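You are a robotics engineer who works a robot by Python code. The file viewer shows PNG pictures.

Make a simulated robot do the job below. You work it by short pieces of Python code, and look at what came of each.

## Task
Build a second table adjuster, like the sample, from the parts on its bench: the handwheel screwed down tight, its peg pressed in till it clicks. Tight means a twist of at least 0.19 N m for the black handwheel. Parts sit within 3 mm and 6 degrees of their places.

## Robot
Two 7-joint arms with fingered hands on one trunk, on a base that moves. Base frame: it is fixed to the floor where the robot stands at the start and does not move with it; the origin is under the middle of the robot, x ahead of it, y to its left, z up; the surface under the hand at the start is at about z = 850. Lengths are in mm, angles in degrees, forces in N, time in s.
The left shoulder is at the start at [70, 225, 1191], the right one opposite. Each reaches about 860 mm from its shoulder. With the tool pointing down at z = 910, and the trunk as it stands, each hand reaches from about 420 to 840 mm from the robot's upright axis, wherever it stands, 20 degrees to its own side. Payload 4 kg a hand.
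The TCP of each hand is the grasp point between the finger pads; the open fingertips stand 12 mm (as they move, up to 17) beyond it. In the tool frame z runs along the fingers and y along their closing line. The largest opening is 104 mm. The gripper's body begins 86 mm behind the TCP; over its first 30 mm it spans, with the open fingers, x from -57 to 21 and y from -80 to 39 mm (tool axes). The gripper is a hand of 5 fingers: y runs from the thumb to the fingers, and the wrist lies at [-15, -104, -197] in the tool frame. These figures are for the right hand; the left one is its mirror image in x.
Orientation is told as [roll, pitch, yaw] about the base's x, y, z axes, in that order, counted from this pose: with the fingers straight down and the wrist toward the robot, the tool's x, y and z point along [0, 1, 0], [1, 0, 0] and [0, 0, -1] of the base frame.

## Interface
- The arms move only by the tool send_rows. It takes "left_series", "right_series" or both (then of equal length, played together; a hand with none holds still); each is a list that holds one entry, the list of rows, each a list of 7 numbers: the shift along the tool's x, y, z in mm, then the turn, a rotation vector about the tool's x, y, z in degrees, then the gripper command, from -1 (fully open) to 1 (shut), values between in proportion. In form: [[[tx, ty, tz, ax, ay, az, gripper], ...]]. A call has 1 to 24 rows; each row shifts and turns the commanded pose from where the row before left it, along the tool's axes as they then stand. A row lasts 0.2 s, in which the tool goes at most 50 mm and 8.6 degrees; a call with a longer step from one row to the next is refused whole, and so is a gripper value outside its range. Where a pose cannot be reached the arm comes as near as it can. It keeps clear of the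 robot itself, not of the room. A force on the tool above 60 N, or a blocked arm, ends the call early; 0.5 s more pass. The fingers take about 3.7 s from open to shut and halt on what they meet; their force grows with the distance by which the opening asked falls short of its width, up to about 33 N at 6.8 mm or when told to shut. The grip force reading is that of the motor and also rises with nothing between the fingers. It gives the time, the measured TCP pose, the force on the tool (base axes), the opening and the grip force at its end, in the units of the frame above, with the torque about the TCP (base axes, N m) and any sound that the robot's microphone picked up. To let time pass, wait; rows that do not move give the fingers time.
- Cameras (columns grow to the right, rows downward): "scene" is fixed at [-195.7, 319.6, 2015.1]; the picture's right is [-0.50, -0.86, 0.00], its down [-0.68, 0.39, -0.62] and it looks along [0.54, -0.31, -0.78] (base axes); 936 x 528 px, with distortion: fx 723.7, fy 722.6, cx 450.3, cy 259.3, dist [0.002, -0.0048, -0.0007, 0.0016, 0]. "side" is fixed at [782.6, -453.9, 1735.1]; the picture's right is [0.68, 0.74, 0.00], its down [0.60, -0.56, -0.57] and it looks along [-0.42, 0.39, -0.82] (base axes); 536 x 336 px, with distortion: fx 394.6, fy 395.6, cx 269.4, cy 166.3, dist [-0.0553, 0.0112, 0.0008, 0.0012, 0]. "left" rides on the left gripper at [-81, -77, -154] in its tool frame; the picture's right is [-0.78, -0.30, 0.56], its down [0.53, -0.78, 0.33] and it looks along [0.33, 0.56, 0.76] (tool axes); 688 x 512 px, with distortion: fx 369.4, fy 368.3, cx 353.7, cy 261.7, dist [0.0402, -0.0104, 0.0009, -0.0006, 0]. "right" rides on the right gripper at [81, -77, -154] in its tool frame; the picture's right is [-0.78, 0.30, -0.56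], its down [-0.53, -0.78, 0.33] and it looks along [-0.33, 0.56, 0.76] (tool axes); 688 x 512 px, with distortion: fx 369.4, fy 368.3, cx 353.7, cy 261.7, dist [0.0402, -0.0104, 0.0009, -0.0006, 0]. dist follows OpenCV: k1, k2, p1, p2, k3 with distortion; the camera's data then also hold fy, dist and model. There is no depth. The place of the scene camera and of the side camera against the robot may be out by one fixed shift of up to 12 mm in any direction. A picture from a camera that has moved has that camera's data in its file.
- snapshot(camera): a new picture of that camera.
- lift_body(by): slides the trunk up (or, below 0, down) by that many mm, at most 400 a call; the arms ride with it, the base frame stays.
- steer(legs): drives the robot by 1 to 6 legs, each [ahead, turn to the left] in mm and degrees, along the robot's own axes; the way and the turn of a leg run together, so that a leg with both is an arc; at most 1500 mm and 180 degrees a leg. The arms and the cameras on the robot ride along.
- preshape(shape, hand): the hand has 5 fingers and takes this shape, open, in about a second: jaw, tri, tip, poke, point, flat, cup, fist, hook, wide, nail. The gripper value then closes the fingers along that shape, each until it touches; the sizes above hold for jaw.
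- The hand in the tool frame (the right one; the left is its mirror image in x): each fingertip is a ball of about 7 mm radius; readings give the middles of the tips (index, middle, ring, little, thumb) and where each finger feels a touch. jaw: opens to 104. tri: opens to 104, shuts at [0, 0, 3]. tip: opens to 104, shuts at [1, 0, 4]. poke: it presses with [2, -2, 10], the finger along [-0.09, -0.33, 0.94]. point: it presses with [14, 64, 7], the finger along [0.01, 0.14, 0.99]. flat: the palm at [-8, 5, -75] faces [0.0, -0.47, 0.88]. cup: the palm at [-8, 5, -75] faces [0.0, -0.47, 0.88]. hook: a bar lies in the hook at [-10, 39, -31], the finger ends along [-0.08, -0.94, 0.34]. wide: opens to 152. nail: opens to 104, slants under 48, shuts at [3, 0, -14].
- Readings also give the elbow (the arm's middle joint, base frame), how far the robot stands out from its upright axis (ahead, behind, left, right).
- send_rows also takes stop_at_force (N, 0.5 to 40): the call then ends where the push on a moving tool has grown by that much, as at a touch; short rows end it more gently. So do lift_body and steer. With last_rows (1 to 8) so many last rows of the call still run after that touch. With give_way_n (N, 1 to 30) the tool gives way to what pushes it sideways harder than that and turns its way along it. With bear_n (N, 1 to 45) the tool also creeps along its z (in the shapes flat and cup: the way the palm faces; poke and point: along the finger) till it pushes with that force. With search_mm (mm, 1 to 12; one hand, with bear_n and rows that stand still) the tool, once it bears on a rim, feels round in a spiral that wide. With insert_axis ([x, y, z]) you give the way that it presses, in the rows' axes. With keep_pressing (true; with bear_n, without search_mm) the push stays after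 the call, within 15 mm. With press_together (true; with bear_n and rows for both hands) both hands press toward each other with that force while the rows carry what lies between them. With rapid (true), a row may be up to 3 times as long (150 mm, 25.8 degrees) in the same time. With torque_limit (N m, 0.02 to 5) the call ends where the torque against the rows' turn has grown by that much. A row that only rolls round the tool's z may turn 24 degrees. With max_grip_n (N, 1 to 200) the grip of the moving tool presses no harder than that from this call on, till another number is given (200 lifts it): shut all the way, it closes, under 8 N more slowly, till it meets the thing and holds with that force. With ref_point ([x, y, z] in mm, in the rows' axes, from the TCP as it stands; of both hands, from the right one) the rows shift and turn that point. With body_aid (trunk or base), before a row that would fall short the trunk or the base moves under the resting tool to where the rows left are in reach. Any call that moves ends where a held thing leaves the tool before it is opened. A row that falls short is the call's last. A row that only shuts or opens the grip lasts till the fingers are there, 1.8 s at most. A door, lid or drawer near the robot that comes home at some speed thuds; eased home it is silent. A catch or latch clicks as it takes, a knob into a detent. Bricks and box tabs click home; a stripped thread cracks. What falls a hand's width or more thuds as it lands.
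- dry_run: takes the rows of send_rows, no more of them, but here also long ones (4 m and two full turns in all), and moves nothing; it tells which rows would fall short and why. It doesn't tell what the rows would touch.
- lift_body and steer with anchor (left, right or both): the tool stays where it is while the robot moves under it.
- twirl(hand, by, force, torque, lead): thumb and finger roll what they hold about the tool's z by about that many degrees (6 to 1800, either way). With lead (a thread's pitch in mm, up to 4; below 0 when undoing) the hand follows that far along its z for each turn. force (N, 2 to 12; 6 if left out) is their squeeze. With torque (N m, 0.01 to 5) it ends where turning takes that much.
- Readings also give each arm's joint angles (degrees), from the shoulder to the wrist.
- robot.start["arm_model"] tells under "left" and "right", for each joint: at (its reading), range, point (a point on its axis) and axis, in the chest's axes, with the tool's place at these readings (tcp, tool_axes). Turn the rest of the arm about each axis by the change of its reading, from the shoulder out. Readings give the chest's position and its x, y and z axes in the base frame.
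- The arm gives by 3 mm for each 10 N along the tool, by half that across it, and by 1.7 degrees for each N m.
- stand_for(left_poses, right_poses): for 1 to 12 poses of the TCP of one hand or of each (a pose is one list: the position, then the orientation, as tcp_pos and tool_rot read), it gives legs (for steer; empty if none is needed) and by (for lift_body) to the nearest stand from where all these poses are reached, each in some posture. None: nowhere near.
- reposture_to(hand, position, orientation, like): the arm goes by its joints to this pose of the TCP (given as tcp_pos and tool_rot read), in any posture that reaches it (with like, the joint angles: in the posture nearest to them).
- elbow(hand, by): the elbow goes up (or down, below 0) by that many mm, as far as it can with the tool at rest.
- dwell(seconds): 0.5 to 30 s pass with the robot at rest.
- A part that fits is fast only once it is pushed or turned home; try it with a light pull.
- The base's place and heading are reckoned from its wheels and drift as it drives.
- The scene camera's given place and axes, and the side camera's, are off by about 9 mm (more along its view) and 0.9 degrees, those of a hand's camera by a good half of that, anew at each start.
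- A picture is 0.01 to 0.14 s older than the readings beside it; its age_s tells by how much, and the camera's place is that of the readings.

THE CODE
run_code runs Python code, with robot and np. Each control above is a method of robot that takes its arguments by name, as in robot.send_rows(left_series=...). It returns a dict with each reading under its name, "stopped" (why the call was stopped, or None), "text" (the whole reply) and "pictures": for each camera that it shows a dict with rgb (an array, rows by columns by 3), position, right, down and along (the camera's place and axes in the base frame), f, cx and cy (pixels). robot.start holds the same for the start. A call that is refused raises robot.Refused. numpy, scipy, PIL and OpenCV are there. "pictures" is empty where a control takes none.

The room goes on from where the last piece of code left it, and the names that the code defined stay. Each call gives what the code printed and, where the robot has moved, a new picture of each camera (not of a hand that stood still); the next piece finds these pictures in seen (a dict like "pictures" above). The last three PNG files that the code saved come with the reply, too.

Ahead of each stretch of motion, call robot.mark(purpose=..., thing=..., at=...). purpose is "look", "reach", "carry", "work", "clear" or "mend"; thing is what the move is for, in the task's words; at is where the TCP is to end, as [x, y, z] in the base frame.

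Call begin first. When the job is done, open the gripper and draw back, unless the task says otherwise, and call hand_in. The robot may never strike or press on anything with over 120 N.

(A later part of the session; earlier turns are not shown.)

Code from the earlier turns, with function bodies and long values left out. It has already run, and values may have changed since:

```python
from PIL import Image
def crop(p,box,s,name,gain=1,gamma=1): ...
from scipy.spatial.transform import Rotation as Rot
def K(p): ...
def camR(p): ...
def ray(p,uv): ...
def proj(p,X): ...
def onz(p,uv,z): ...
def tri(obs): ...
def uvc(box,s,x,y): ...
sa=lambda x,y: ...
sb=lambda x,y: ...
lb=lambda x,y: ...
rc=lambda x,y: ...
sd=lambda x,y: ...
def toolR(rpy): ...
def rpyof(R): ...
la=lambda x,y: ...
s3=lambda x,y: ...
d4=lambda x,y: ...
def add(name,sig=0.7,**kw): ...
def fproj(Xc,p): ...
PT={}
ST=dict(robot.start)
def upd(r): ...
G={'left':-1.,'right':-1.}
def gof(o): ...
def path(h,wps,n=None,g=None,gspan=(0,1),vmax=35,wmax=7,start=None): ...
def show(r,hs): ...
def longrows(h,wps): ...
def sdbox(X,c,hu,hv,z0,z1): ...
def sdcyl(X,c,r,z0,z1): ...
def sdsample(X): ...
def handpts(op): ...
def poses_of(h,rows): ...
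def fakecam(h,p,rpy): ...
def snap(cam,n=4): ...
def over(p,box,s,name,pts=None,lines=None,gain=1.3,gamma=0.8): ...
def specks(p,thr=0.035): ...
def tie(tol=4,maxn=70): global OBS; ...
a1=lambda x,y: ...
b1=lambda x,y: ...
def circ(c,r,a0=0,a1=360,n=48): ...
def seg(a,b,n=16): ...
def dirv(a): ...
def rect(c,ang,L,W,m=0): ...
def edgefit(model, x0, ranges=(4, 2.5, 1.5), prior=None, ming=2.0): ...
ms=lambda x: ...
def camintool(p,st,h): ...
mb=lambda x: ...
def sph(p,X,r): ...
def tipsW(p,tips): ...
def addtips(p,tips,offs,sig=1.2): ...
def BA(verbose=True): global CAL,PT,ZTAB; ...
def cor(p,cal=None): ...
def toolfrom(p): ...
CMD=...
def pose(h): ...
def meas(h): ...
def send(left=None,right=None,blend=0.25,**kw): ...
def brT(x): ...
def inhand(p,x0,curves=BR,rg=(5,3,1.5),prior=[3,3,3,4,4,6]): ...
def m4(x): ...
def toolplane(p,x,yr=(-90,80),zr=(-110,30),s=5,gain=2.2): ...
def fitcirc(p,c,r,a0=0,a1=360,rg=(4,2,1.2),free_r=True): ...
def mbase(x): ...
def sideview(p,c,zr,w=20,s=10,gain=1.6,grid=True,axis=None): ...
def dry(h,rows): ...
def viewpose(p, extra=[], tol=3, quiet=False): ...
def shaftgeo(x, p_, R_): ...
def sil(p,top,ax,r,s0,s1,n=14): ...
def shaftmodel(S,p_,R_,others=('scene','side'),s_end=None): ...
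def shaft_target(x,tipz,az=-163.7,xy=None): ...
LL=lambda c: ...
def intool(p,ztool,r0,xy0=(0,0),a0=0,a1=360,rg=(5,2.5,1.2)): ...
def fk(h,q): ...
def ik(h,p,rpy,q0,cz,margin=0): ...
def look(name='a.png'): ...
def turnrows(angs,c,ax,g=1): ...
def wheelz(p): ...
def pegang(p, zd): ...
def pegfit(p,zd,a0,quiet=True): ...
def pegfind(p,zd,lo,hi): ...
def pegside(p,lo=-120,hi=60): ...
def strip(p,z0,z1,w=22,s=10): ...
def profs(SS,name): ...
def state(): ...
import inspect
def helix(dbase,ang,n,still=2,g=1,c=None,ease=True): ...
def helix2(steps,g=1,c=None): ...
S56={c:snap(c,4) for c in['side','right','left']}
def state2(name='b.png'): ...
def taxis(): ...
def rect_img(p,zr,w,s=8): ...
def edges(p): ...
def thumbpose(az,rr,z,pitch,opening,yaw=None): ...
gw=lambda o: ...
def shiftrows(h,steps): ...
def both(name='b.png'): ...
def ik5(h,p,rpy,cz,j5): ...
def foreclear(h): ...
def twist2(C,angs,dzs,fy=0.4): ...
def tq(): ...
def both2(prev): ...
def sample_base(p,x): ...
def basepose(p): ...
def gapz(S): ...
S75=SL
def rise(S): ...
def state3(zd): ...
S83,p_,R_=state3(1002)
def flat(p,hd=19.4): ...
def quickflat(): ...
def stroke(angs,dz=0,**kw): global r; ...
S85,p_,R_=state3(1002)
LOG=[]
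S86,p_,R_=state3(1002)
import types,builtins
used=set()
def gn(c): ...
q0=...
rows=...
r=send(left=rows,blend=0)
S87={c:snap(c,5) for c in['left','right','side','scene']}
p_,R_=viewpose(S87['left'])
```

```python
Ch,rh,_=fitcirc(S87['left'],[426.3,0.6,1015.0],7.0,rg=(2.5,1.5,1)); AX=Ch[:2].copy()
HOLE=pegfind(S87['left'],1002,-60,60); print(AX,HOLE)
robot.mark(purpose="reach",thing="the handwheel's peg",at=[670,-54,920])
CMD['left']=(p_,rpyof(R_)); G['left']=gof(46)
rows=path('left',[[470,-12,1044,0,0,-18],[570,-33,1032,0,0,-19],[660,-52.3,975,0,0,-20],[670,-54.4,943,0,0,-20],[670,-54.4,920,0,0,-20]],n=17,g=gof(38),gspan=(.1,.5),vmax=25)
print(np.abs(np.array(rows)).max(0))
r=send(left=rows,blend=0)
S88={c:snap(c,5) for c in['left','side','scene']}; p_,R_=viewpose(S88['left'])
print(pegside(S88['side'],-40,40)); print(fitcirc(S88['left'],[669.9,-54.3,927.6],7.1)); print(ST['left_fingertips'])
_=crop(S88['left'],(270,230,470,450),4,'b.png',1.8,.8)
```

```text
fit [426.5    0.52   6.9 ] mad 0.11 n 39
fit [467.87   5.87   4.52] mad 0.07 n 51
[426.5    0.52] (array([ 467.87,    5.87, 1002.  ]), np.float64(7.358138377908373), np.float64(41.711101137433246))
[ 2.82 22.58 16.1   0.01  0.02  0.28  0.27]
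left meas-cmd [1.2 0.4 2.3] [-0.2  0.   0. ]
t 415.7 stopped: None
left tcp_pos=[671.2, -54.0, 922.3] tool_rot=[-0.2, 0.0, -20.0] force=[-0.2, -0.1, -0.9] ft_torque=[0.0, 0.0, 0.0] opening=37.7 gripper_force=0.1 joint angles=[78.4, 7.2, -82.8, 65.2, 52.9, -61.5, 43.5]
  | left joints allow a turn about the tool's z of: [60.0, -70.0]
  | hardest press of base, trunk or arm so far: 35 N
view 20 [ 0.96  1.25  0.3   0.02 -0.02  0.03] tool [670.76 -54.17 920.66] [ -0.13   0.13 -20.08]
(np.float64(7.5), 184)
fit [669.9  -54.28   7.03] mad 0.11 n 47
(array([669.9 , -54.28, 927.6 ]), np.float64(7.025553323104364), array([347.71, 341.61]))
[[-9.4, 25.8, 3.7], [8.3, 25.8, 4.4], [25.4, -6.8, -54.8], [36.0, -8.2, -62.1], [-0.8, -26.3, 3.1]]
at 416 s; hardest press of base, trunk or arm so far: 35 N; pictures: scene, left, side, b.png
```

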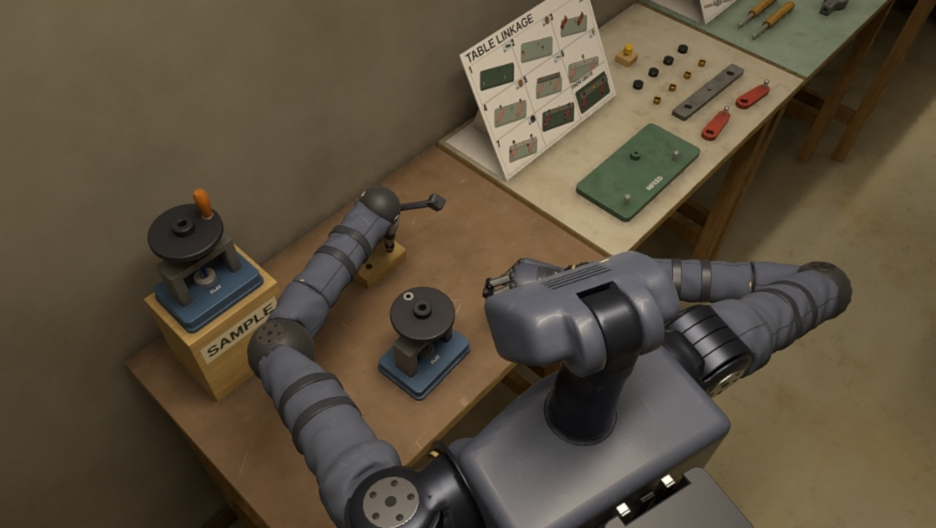

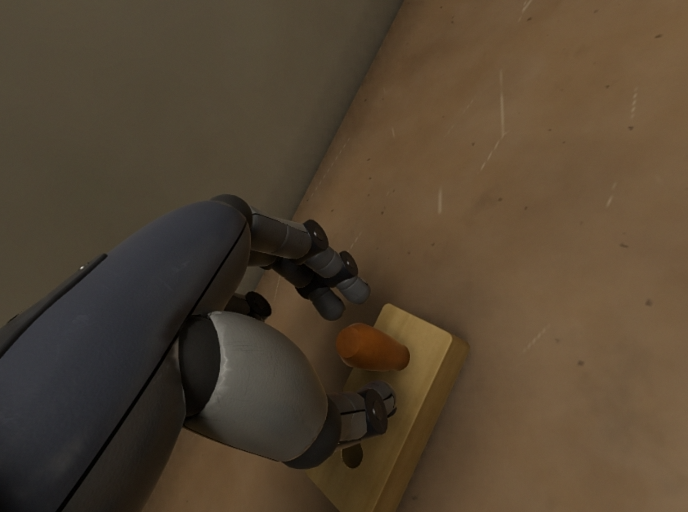

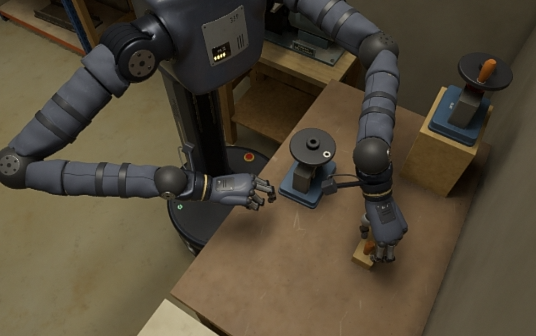

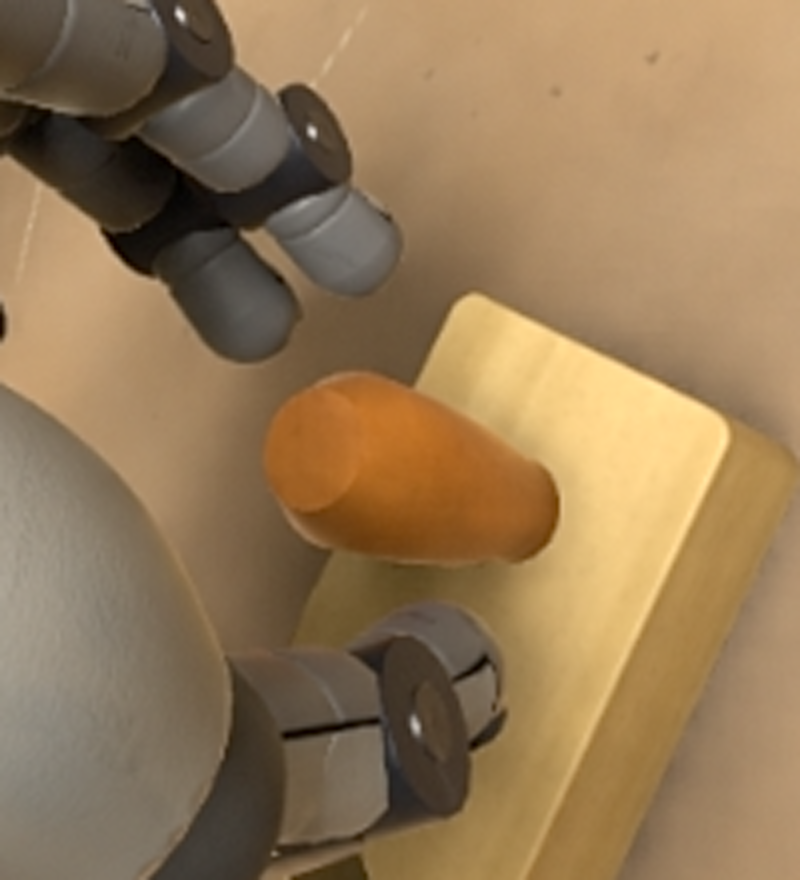

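```python
rows=[[-.1,-1.4,1.0,0,0,0,float(gof(33))],[0,0,0,0,0,0,1.],[0,0,0,0,0,0,1.]]
CMD['left']=(p_,rpyof(R_))
r=send(left=rows,max_grip_n=12,blend=0)
S89={'left':snap('left',3)}; p_,R_=viewpose(S89['left']); zg=p_[2]; print(ST['left_fingertips'])
if 'left_touch' in r['text'] and r['left_gripper_force']>6 and not r['stopped']:
    H=HOLE[0]; robot.mark(purpose="carry",thing="the handwheel's peg",at=[468,6,1058])
    CMD['left']=(p_,rpyof(R_))
    rows=path('left',[[p_[0],p_[1],p_[2]+30,0,0,-20],[645,-47,1015,0,0,-20],[550,-18,1078,0,0,-20],[H[0]-1,H[1],1075,0,0,-20]],n=19,vmax=25)
    print(np.round(rows[:4],1))
    r=send(left=rows,blend=0)
S90={c:snap(c,5) for c in['left','right']}; p_,R_=viewpose(S90['left']); viewpose(S90['right'])
Image.fromarray(np.hstack([sideview(S90['right'],HOLE[0],(985,1073),30,10,gain=2.2),crop(S90['left'],(290,250,490,470),4,'b.png',2,.8)])).save('b.png')
```

```text
left meas-cmd [ 0.69 -0.62  0.34] [-0.07 -0.13 -0.12]
t 418.1 stopped: None
left tcp_pos=[670.1, -54.4, 920.0] tool_rot=[-0.2, 0.0, -20.2] force=[-0.6, 0.1, 0.4] ft_torque=[-0.03, 0.01, 0.0] opening=13.0 gripper_force=8.3 joint angles=[78.2, 7.3, -82.9, 65.5, 52.7, -61.4, 43.7]
  | left_mean force: [-0.07, -0.18, -0.31]
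  | left_touch: [[-7.1, 8.1, 4.5], [6.5, 8.3, 3.6], -, -, [-0.5, -10.9, 2.2]]
  | right_mean force: [-0.2, 0.03, 0.07]
  | left joints allow a turn about the tool's z of: [60.0, -70.0]
  | hardest press of base, trunk or arm so far: 35 N
view 20 [ 0.47 -0.51  0.55  0.03 -0.    0.07] tool [669.76 -53.77 919.61] [ -0.12   0.02 -20.09]
[[-9.7, 11.4, 4.5], [8.5, 10.9, 2.8], [24.4, -6.9, -62.3], [36.0, -8.4, -67.9], [0.7, -15.9, 2.6]]
[[ -0.   -0.   -8.7  -0.    0.   -0.    1. ]
 [ -0.   -0.  -11.1  -0.    0.1  -0.    1. ]
 [ -0.   -0.1 -13.   -0.    0.   -0.    1. ]
 [ -0.2  -2.4 -15.2   0.    0.    0.    1. ]]
left meas-cmd [ 1.03 -0.27  0.7 ] [-0.3 -0.1 -0. ]
t 422.4 stopped: None
left tcp_pos=[467.9, 5.6, 1075.7] tool_rot=[-0.3, -0.1, -20.0] force=[-0.5, -0.4, -0.6] ft_torque=[0.04, 0.0, 0.04] opening=13.0 gripper_force=8.4 joint angles=[90.5, 27.0, -74.0, 119.6, 63.2, -91.3, 68.9]
  | left_touch: [[-6.8, 7.9, 3.4], [6.1, 7.6, 3.2], -, -, [-0.1, -10.6, 3.4]]
  | left joints allow a turn about the tool's z of: [220.0, -140.0]
  | hardest press of base, trunk or arm so far: 35 N
view 28 [ 0.18  0.31 -0.12  0.01 -0.04  0.07] tool [ 466.36    6.19 1074.85] [ -0.15   0.02 -20.03]
view 14 [ 0.01  0.28 -1.22 -0.01  0.01 -0.04] tool [ 413.95 -157.89  917.15] [  0.3  -31.75  50.04]
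at 422 s; hardest press of base, trunk or arm so far: 35 N; pictures: scene, left, side, b.png
```

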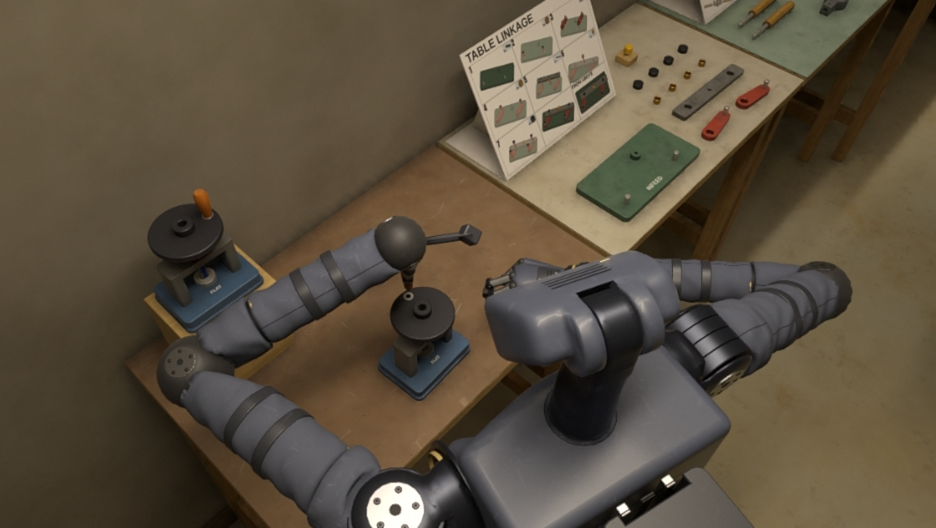

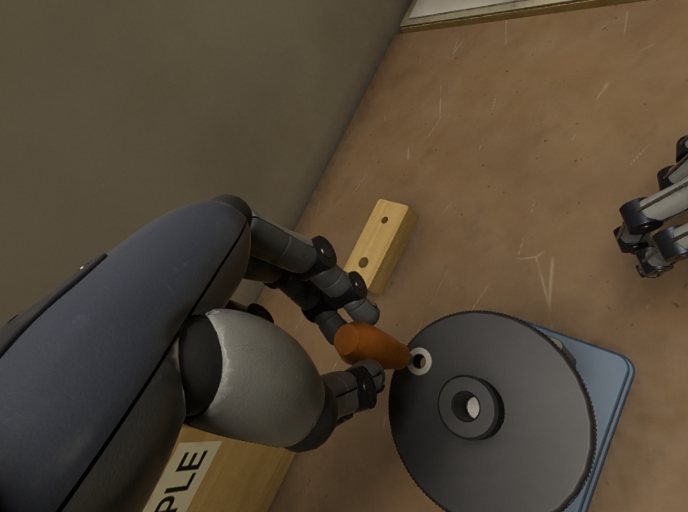

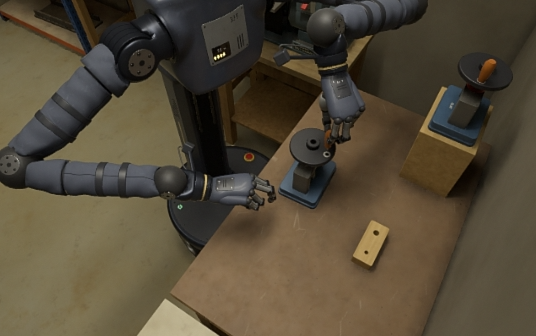

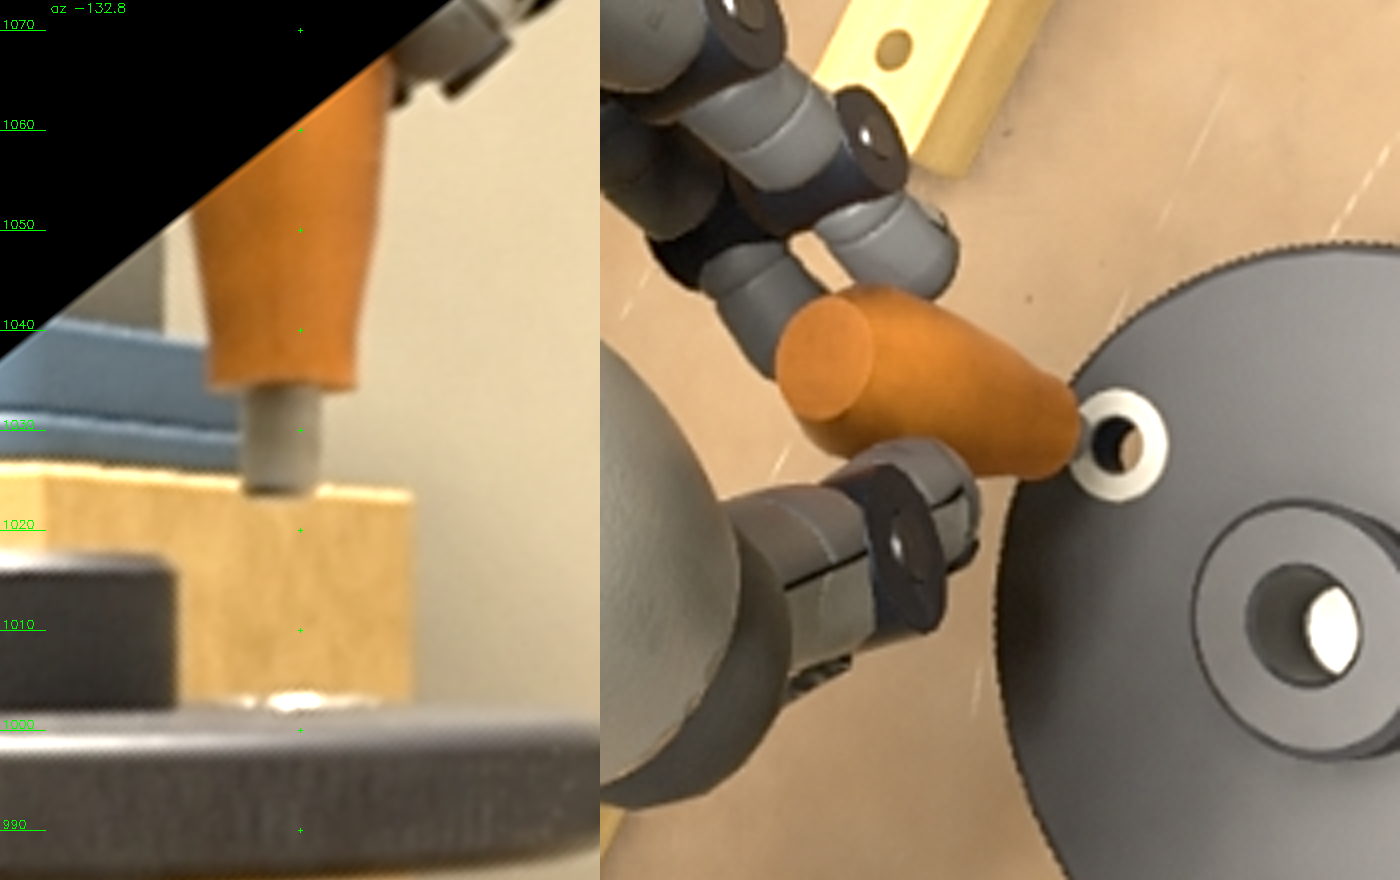

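```python
def circ3(c,ax,r,a0=0,a1=360,n=40):
    e1=np.array([1,0,0.]); e1=e1-ax*(e1@ax); e1/=np.linalg.norm(e1); e2=np.cross(ax,e1); a=np.radians(np.linspace(a0,a1,n)); return c+r*(np.cos(a)[:,None]*e1+np.sin(a)[:,None]*e2)
def pegmodel(S,x,pin=True):
    c=np.array(x[:3]); ax=np.array([np.radians(x[3]),np.radians(x[4]),1.]); ax/=np.linalg.norm(ax)
    d=cor(S['left'])['position']-c; az=np.degrees(np.arctan2(d[1],d[0]))
    M=[(S['left'],circ3(c+ax*x[5],ax,7.05)),(S['left'],circ3(c,ax,7.25,az-60,az+60,20))]
    e=np.cross(c-cor(S['right'])['position'],ax); e/=np.linalg.norm(e)
    if pin: M+=sil(S['right'],c,-ax,4.0,2,8,8)
    for k in(-1,1): M.append((S['right'],seg(c+ax*7+k*e*x[6],c+ax*16+k*e*x[7],12)))
    f=np.cross(ax,e); f*=np.sign(f@(cor(S['right'])['position']-c)); M.append((S['right'],seg(c+6.6*f-3*e,c+6.6*f+3*e,10)))
    return M
xp=edgefit(lambda x:pegmodel(S90,x),[466.3,6.8,1034.2,0,0,49.3,7.9,9.1],ranges=(3,2,1.2),prior=[5,5,3,5,5,.5,1,1])
xh=edgefit(lambda x:[(S['left'],circ(x[:3],rr)) for S in(S87,S90) for rr in(x[3],)]+[(S87['left'],circ(x[:3],x[4]))],[467.6,5.7,1002.7,4.5,8.5],ranges=(2,1.2),prior=[5,5,1,1,1])
print(fitcirc(S90['left'],xh[:3],8.5,a0=110,a1=350,rg=(2,1.2)))
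a=over(S90['left'],(320,300,450,400),7,'b.png',None,[C_ for P_,C_ in pegmodel(S90,xp) if P_ is S90['left']]+[circ(xh[:3],4.5),circ(xh[:3],8.5)],gain=2)
```

```text
fit [ 464.74    5.27 1034.13    1.76    0.27   49.46    7.67    9.33] mad 0.1 n 110
fit [ 467.44    5.65 1002.55    4.53    8.52] mad 0.1 n 149
fit [467.61   5.65   8.42] mad 0.02 n 51
(array([ 467.61,    5.65, 1002.55]), np.float64(8.424854469218262), array([418.5 , 360.63]))
at 422 s; hardest press of base, trunk or arm so far: 35 N; pictures: b.png
```

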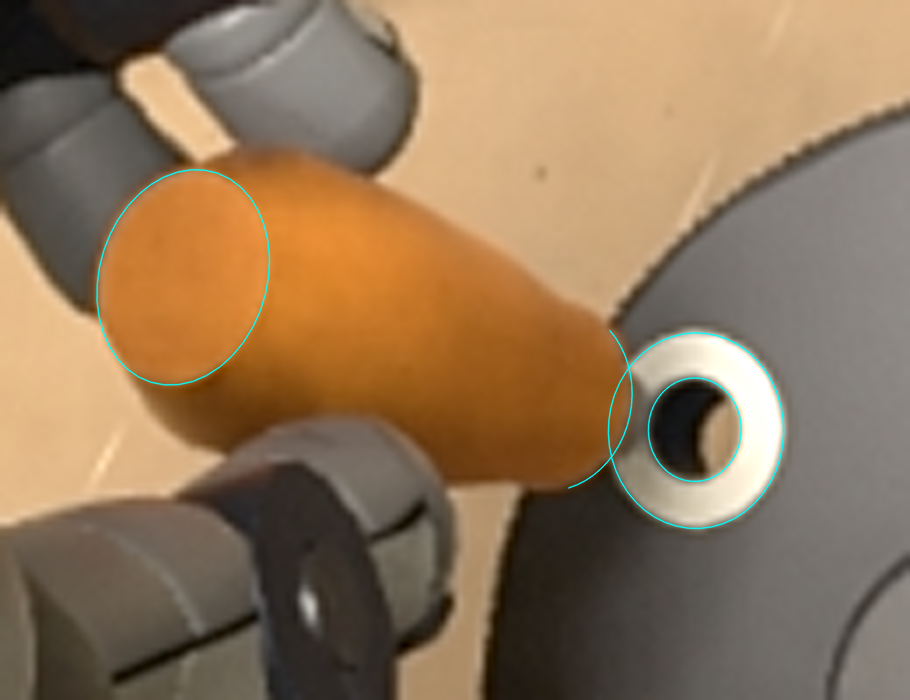

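```python
robot.mark(purpose="carry",thing="the handwheel's peg",at=[468,6,1056])
def pegmove(x,target,n=6,fix=1.):
    ax=np.array([np.radians(x[3]),np.radians(x[4]),1.]); ax/=np.linalg.norm(ax)
    Rf=Rot.from_rotvec(fix*np.cross(ax,[0,0,1.])).as_matrix(); pn=np.array(target)+Rf@(p_-x[:3]); CMD['left']=(p_,rpyof(R_))
    return path('left',[[*pn,*rpyof(Rf@R_)]],n=n)
H=np.array([467.55,5.65,1002.55])
r=send(left=pegmove(xp,H+[0,0,14],n=6)+[[0,0,0,0,0,0,1.]],max_grip_n=26,blend=0)
def pegstate(x0,pin=True):
    S={c:snap(c,5) for c in['left','right']}; p,R=viewpose(S['left']); viewpose(S['right'],quiet=True)
    x=edgefit(lambda x:pegmodel(S,x,pin),[*x0,49.46,7.67,9.33],ranges=(4,2.5,1.2),prior=[5,5,3,5,5,.1,.2,.2])
    a=over(S['left'],(310,290,460,410),5,'b.png',None,[C_ for P_,C_ in pegmodel(S,x) if P_ is S['left']]+[circ(H,8.5)],gain=2)
    Image.fromarray(np.hstack([sideview(S['right'],H,(985,1045),30,10,gain=2.2),a])).save('b.png'); print(flat(S['right'])); return S,p,R,x
S91,p_,R_,xp=pegstate([*(H+[0,0,14]),0,0])
```

```text
left meas-cmd [-0.52  0.62  1.99] [ 0.09 -0.06 -0.06]
t 423.9 stopped: None
left tcp_pos=[467.4, 7.0, 1059.3] tool_rot=[0.8, -1.6, -20.1] force=[0.2, -1.0, -0.6] ft_torque=[-0.02, -0.01, 0.0] opening=10.3 gripper_force=18.3 joint angles=[88.9, 27.3, -76.0, 121.2, 59.0, -90.5, 69.9]
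  | left_touch: [[-7.0, 7.5, 3.8], [5.1, 8.2, 5.2], -, -, [-1.2, -10.4, 2.7]]
  | left joints allow a turn about the tool's z of: [220.0, -130.0]
  | hardest press of base, trunk or arm so far: 35 N
view 27 [ 0.62 -0.29 -0.03 -0.02  0.1   0.16] tool [ 467.57    6.77 1057.69] [  0.95  -1.5  -20.12]
fit [ 467.75    6.47 1016.88   -0.63   -1.3    49.41    7.64    9.06] mad 0.12 n 113
{'ul': np.float64(-4.91), 'un': np.float64(2.31), 'ur': np.float64(7.23), 'width': np.float64(12.15), 'blue': np.float64(7.23), 'theta': np.float64(-2.3)}
at 424 s; hardest press of base, trunk or arm so far: 35 N; pictures: scene, left, side, b.png
```

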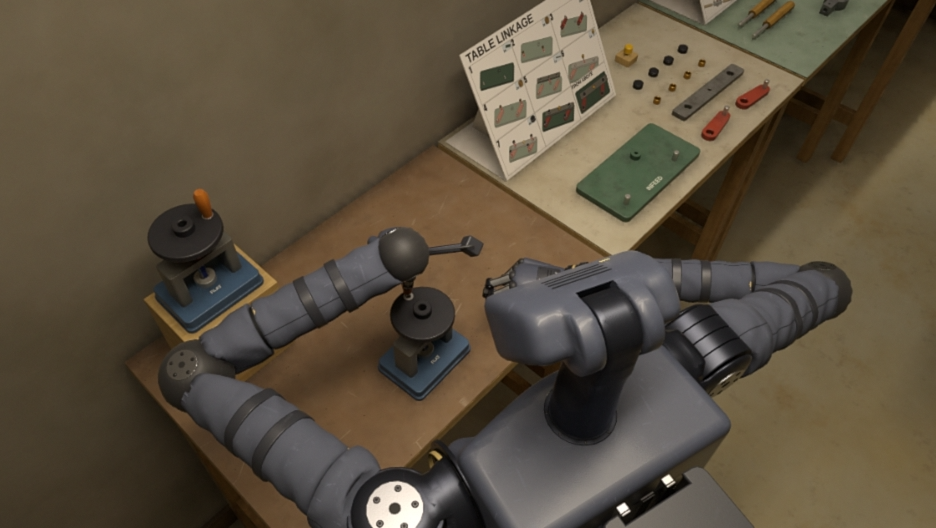

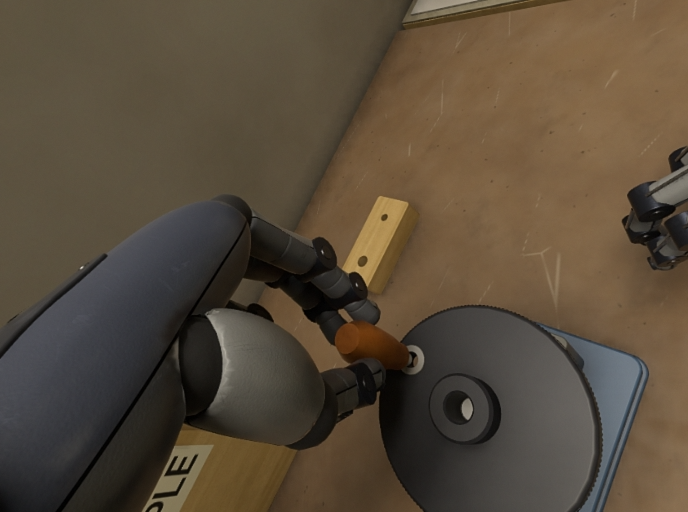

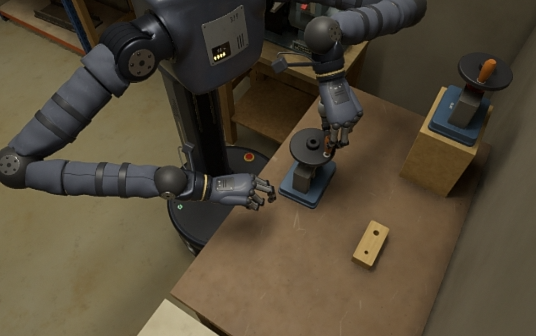

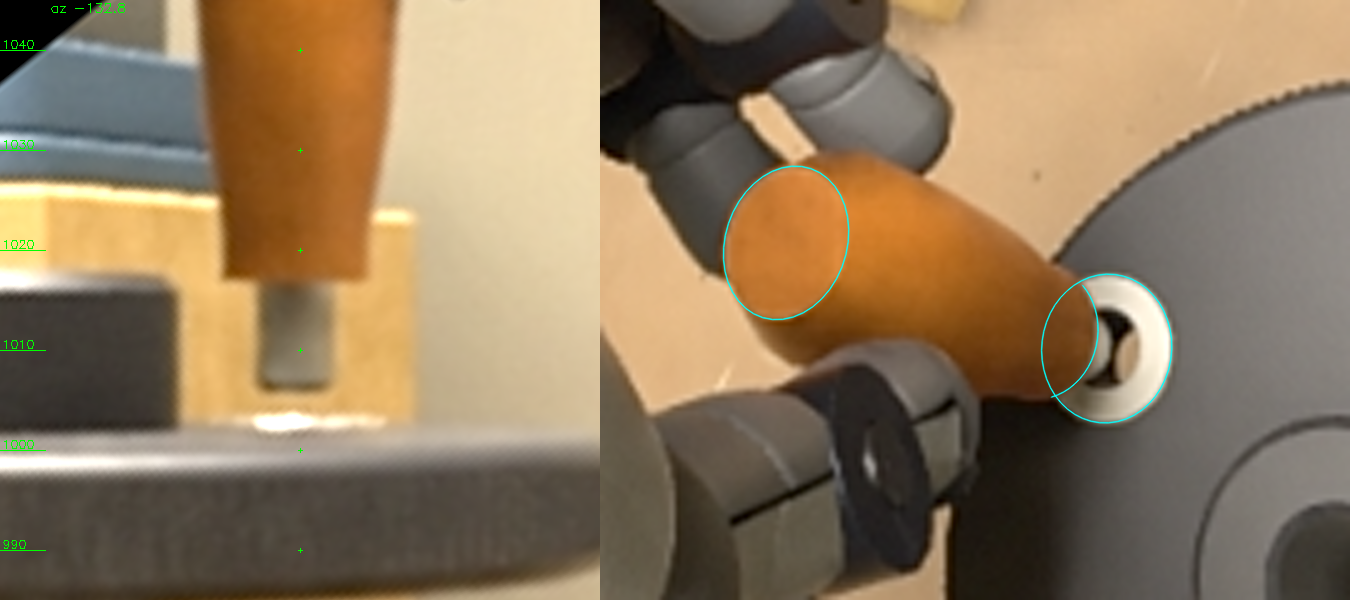

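```python
robot.mark(purpose="carry",thing="the peg into the handwheel's hole",at=[467,6,1044])
rows=pegmove(xp,H+[-.05,-.1,12.2],n=2,fix=.6)
Rn=poses_of('left',rows)[-1][1]
rows+=[[*map(float,Rn.T@np.array([0,0,-k])),0,0,0,1.] for k in(1.2,1.2,1.5,2,2,2,1.5,1.5)]
r=send(left=rows,stop_at_force=6,blend=0)
S92,p_,R_,xp=pegstate([H[0],H[1],r['left_tcp_pos'][2]-42,0,0],pin=False)
```

```text
left meas-cmd [ 1.91 -3.21  5.45] [-0.59 -0.29 -0.1 ]
t 426.6 stopped: stopped in row 10 (left hand): the force on the tool changed by as much as was asked; the commanded pose now lies on the row's line, as far along as the tool got
left tcp_pos=[469.5, 3.2, 1048.1] tool_rot=[-0.5, -1.7, -20.2] force=[-0.2, -0.6, 0.1] ft_torque=[-0.15, -0.01, 0.03] opening=6.0 gripper_force=26.5 joint angles=[87.1, 27.7, -76.5, 121.6, 57.3, -89.0, 70.5]
  | left_touch: [[-12.0, 13.9, 3.8], [6.8, 3.8, -0.7], -, -, [2.9, -0.7, 1.4]]
  | left joints allow a turn about the tool's z of: [220.0, -130.0]
  | hardest press of base, trunk or arm so far: 35 N
  | stopped in row 10 (left hand): the force on the tool changed by as much as was asked; the commanded pose now lies on the row's line, as far along as the tool got
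view 30 [ 0.37 -0.37  0.51 -0.02  0.07 -0.03] tool [ 467.23    4.03 1047.12] [ -0.25  -1.75 -20.09]
fit [ 466.47    5.05 1008.42    0.63    0.2    49.48   11.92    8.65] mad 0.32 n 63
{'ul': np.float64(-4.75), 'un': np.float64(2.33), 'ur': np.float64(7.39), 'width': np.float64(12.14), 'blue': np.float64(7.08), 'theta': np.float64(-0.9)}
at 427 s; hardest press of base, trunk or arm so far: 35 N; pictures: scene, left, side, b.png
```

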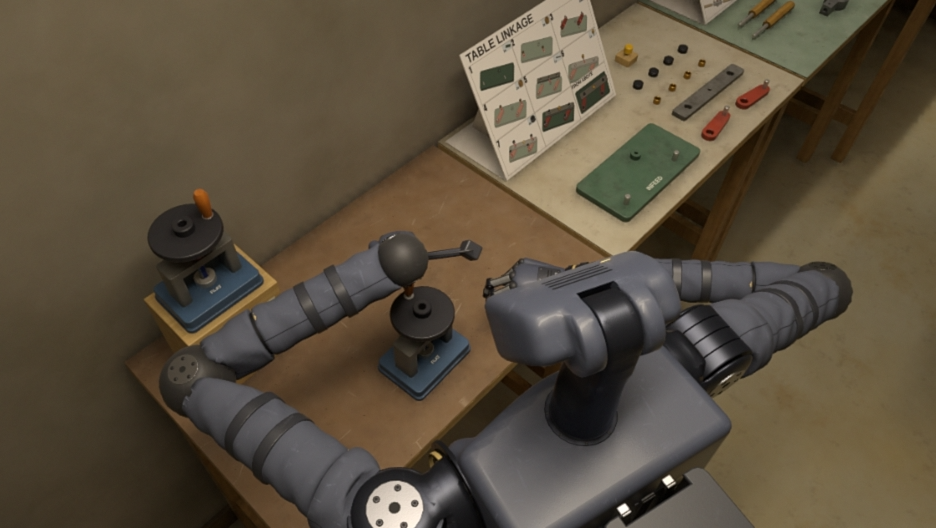

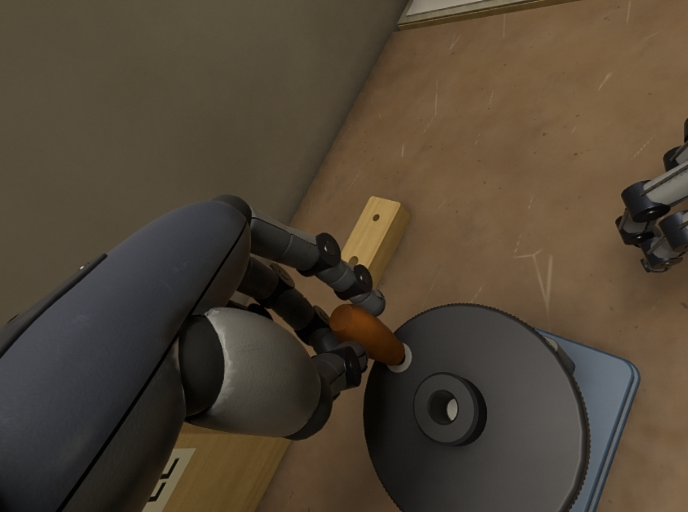

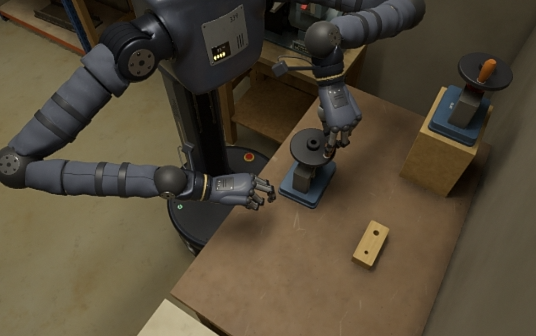

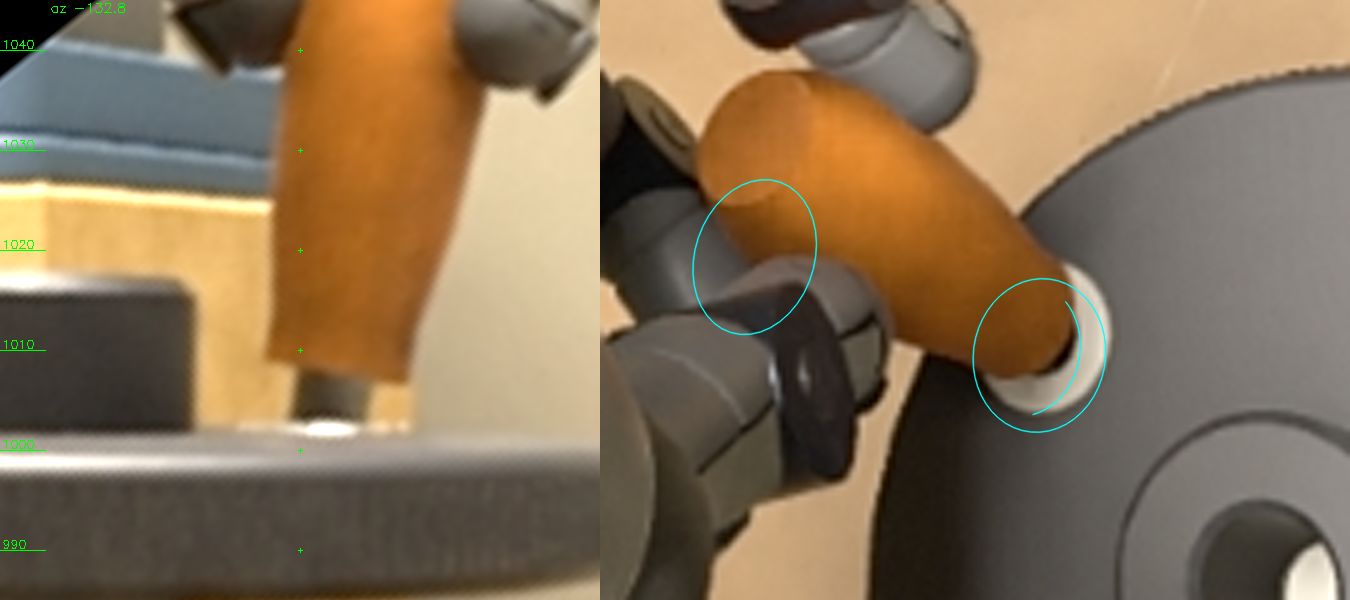

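```python
S=S92
top=onz(cor(S['left']),(310+(755-600)/5,290+140/5),1057); print(top)
xp=edgefit(lambda x:pegmodel(S,x,False),[470.2,3.2,1008.2,7.5,-6,49.46,7.67,9.2],ranges=(4,2.5,1.2),prior=[5,5,3,5,5,.1,.2,.2])
Hn,_,_=fitcirc(S['left'],[469,4,1002.3],8.45,a0=150,a1=290,rg=(3,2,1.2),free_r=False); Hb,_,_=fitcirc(S['left'],[427.5,0,1015.3],6.9,rg=(3,2,1.2))
a=over(S['left'],(290,270,480,450),5,'b.png',None,[C_ for P_,C_ in pegmodel(S,xp) if P_ is S['left']]+[circ(Hn,8.5),circ(Hb,6.9)],gain=2)
print(ST['left_fingertips']); ax=np.array([np.radians(xp[3]),np.radians(xp[4]),1]); ax/=np.linalg.norm(ax); print('peg at grip, tool',R_.T@(xp[:3]+ax*37-p_))
```

```text
[ 475.71   -1.56 1057.  ]
fit [ 469.84    3.06 1007.54    8.43   -5.37   49.42    7.58    9.21] mad 0.08 n 94
fit [468.8    3.89   8.45] mad 0.1 n 51
fit [428.75   0.63   7.48] mad 0.24 n 51
[[-15.9, 15.0, 5.4], [10.2, 1.8, -0.1], [24.6, -5.2, -66.1], [37.0, -6.4, -70.7], [3.1, -6.4, -0.7]]
peg at grip, tool [-1.37  8.89  3.4 ]
at 427 s; hardest press of base, trunk or arm so far: 35 N; pictures: b.png
```

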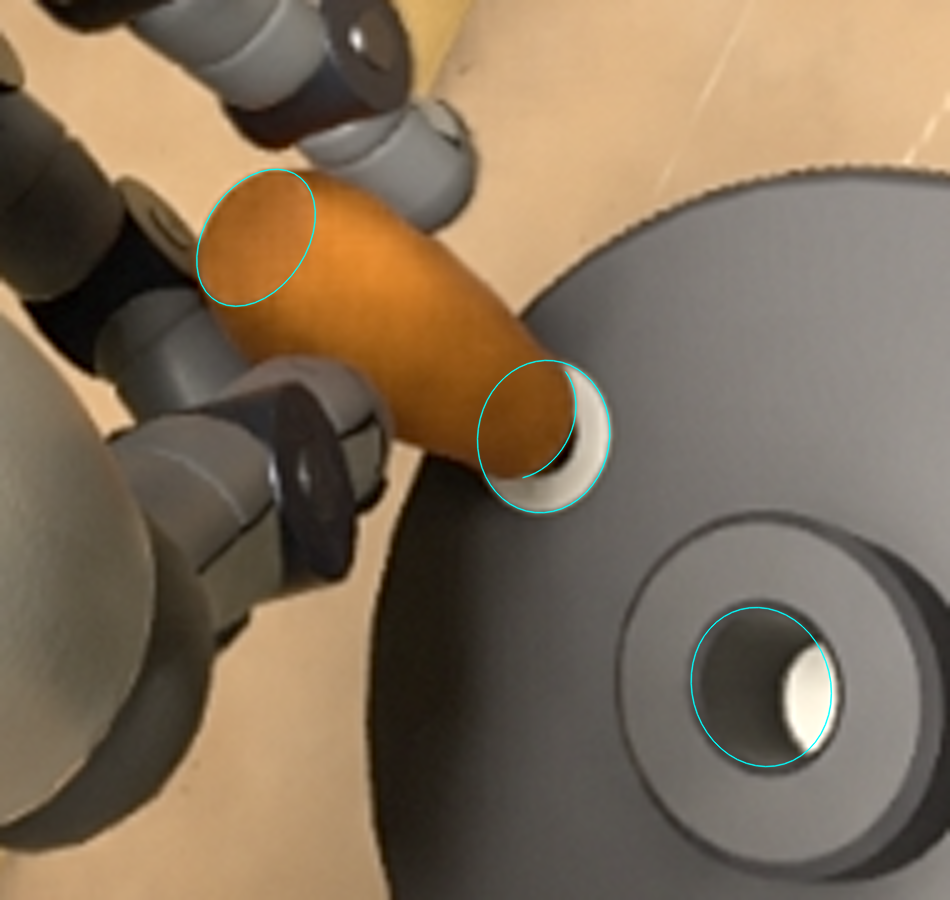

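```python
robot.mark(purpose="carry",thing="the peg into the handwheel's hole",at=[461,8,1044])
d=np.array([-7.3,4.4])*.85
steps=[(d[0]*k,d[1]*k,z,0) for k,z in((.15,-.2),(.3,-.3),(.3,-.5),(.2,-.8),(.05,-.8),(0,-.6))]+[(0,0,0,0)]*2
r=send(left=helix2(steps,c=[0,0,0]),max_grip_n=14,blend=0)
S93={c:snap(c,5) for c in['left','right']}; p_,R_=viewpose(S93['left']); viewpose(S93['right'],quiet=True)
def pegfit2(S,x0):
    x=edgefit(lambda x:pegmodel(S,x,False),[*x0,49.46,7.62,9.2],ranges=(6,4,2.5,1.2),prior=[5,5,3,8,8,.1,.1,.1])
    a=over(S['left'],(290,270,480,450),4,'b.png',None,[C_ for P_,C_ in pegmodel(S,x,False) if P_ is S['left']],gain=2)
    Image.fromarray(np.hstack([sideview(S['right'],H,(983,1055),30,10,gain=2.2),a])).save('b.png'); print(flat(S['right']),ST['left_fingertips']); return x
xp=pegfit2(S93,[468,4,1005,0,0])
```

```text
left meas-cmd [-0.7  -0.64  4.3 ] [ 0.1 -0.5  0.2]
t 428.5 stopped: None
left tcp_pos=[462.6, 6.3, 1049.2] tool_rot=[-0.4, -2.2, -20.0] force=[0.0, -0.9, 8.8] ft_torque=[-0.1, -0.1, 0.04] opening=3.1 gripper_force=13.8 joint angles=[86.9, 28.5, -76.3, 123.3, 56.9, -89.5, 71.3]
  | left_mean force: [0.99, -0.88, 8.64]
  | left_touch: [[-11.6, 15.9, 6.4], [4.8, 3.7, 1.0], -, -, [2.2, -1.7, 1.8]]
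  | right_mean force: [-0.28, 0.39, -0.05]
  | left joints allow a turn about the tool's z of: [220.0, -130.0]
  | hardest press of base, trunk or arm so far: 35 N
view 26 [ 0.83 -0.14 -0.12 -0.06  0.02  0.03] tool [ 462.16    7.77 1047.69] [ -0.29  -2.24 -19.98]
fit [ 470.44    6.64 1003.05    0.94   -2.06   49.5     6.21    8.58] mad 0.17 n 79
{'ul': np.float64(-5.02), 'un': np.float64(2.43), 'ur': np.float64(7.17), 'width': np.float64(12.19), 'blue': np.float64(7.44), 'theta': np.float64(-4.0)} [[-13.9, 18.3, 6.7], [9.8, 0.5, 0.4], [24.7, -4.4, -65.4], [36.8, -5.7, -69.4], [0.8, -5.7, 0.5]]
at 429 s; hardest press of base, trunk or arm so far: 35 N; pictures: scene, left, side, b.png
```

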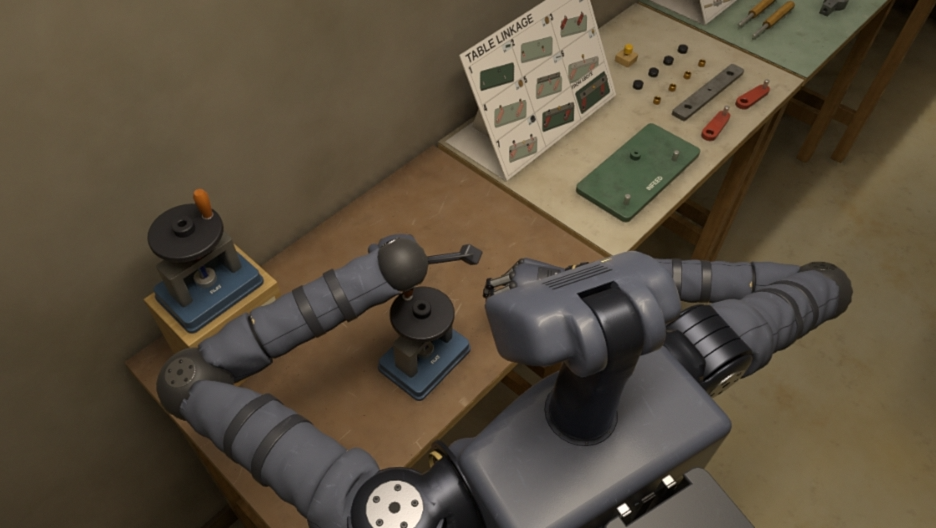

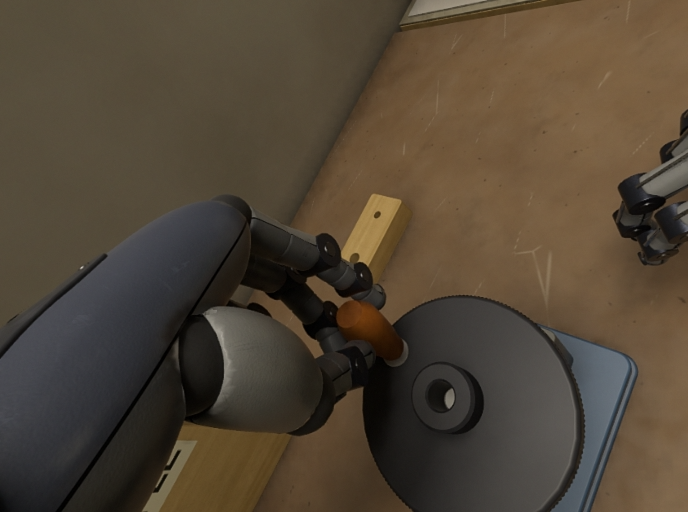

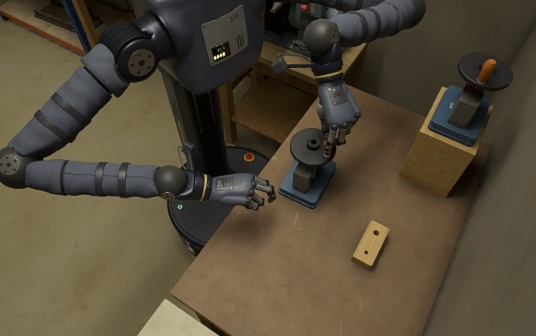

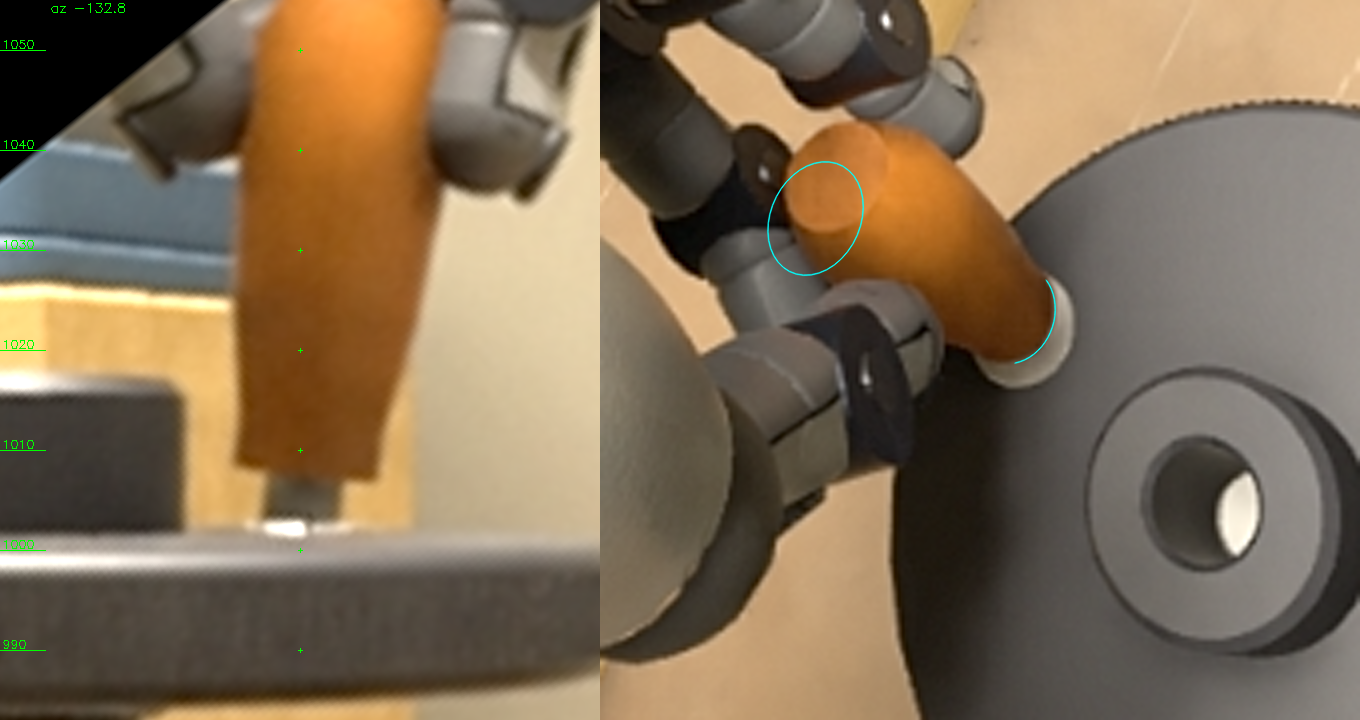

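```python
top=onz(cor(S93['left']),(290+(836-600)/4,270+177/4),1057); print(top)
xp=edgefit(lambda x:pegmodel(S93,x,False),[468.6,6,1007.7,np.degrees((top[0]-468.6)/49.4),np.degrees((top[1]-6)/49.4),49.46,7.62,9.2],ranges=(3,2,1.2),prior=[5,5,3,5,5,.1,.1,.1])
Hn,_,_=fitcirc(S93['left'],[468.3,6.3,1002.3],8.45,a0=150,a1=290,rg=(3,2,1.2),free_r=False); Hb,_,_=fitcirc(S93['left'],[427.3,0,1015.3],6.9,rg=(3,2,1.2))
a=over(S93['left'],(290,270,480,450),5,'b.png',None,[C_ for P_,C_ in pegmodel(S93,xp) if P_ is S93['left']]+[circ(Hn,8.5),circ(Hb,6.9)],gain=2)
ax=np.array([np.radians(xp[3]),np.radians(xp[4]),1]); ax/=np.linalg.norm(ax); print('peg at grip, tool',R_.T@(xp[:3]+ax*37-p_))
```

```text
[ 468.88   -1.77 1057.  ]
fit [ 468.08    5.58 1007.89    1.85   -8.61   49.41    7.63    9.22] mad 0.1 n 100
fit [468.13   6.97   8.45] mad 0.06 n 49
fit [428.52   1.14   7.38] mad 0.2 n 42
peg at grip, tool [-4.78  9.17  3.62]
at 429 s; hardest press of base, trunk or arm so far: 35 N; pictures: b.png
```

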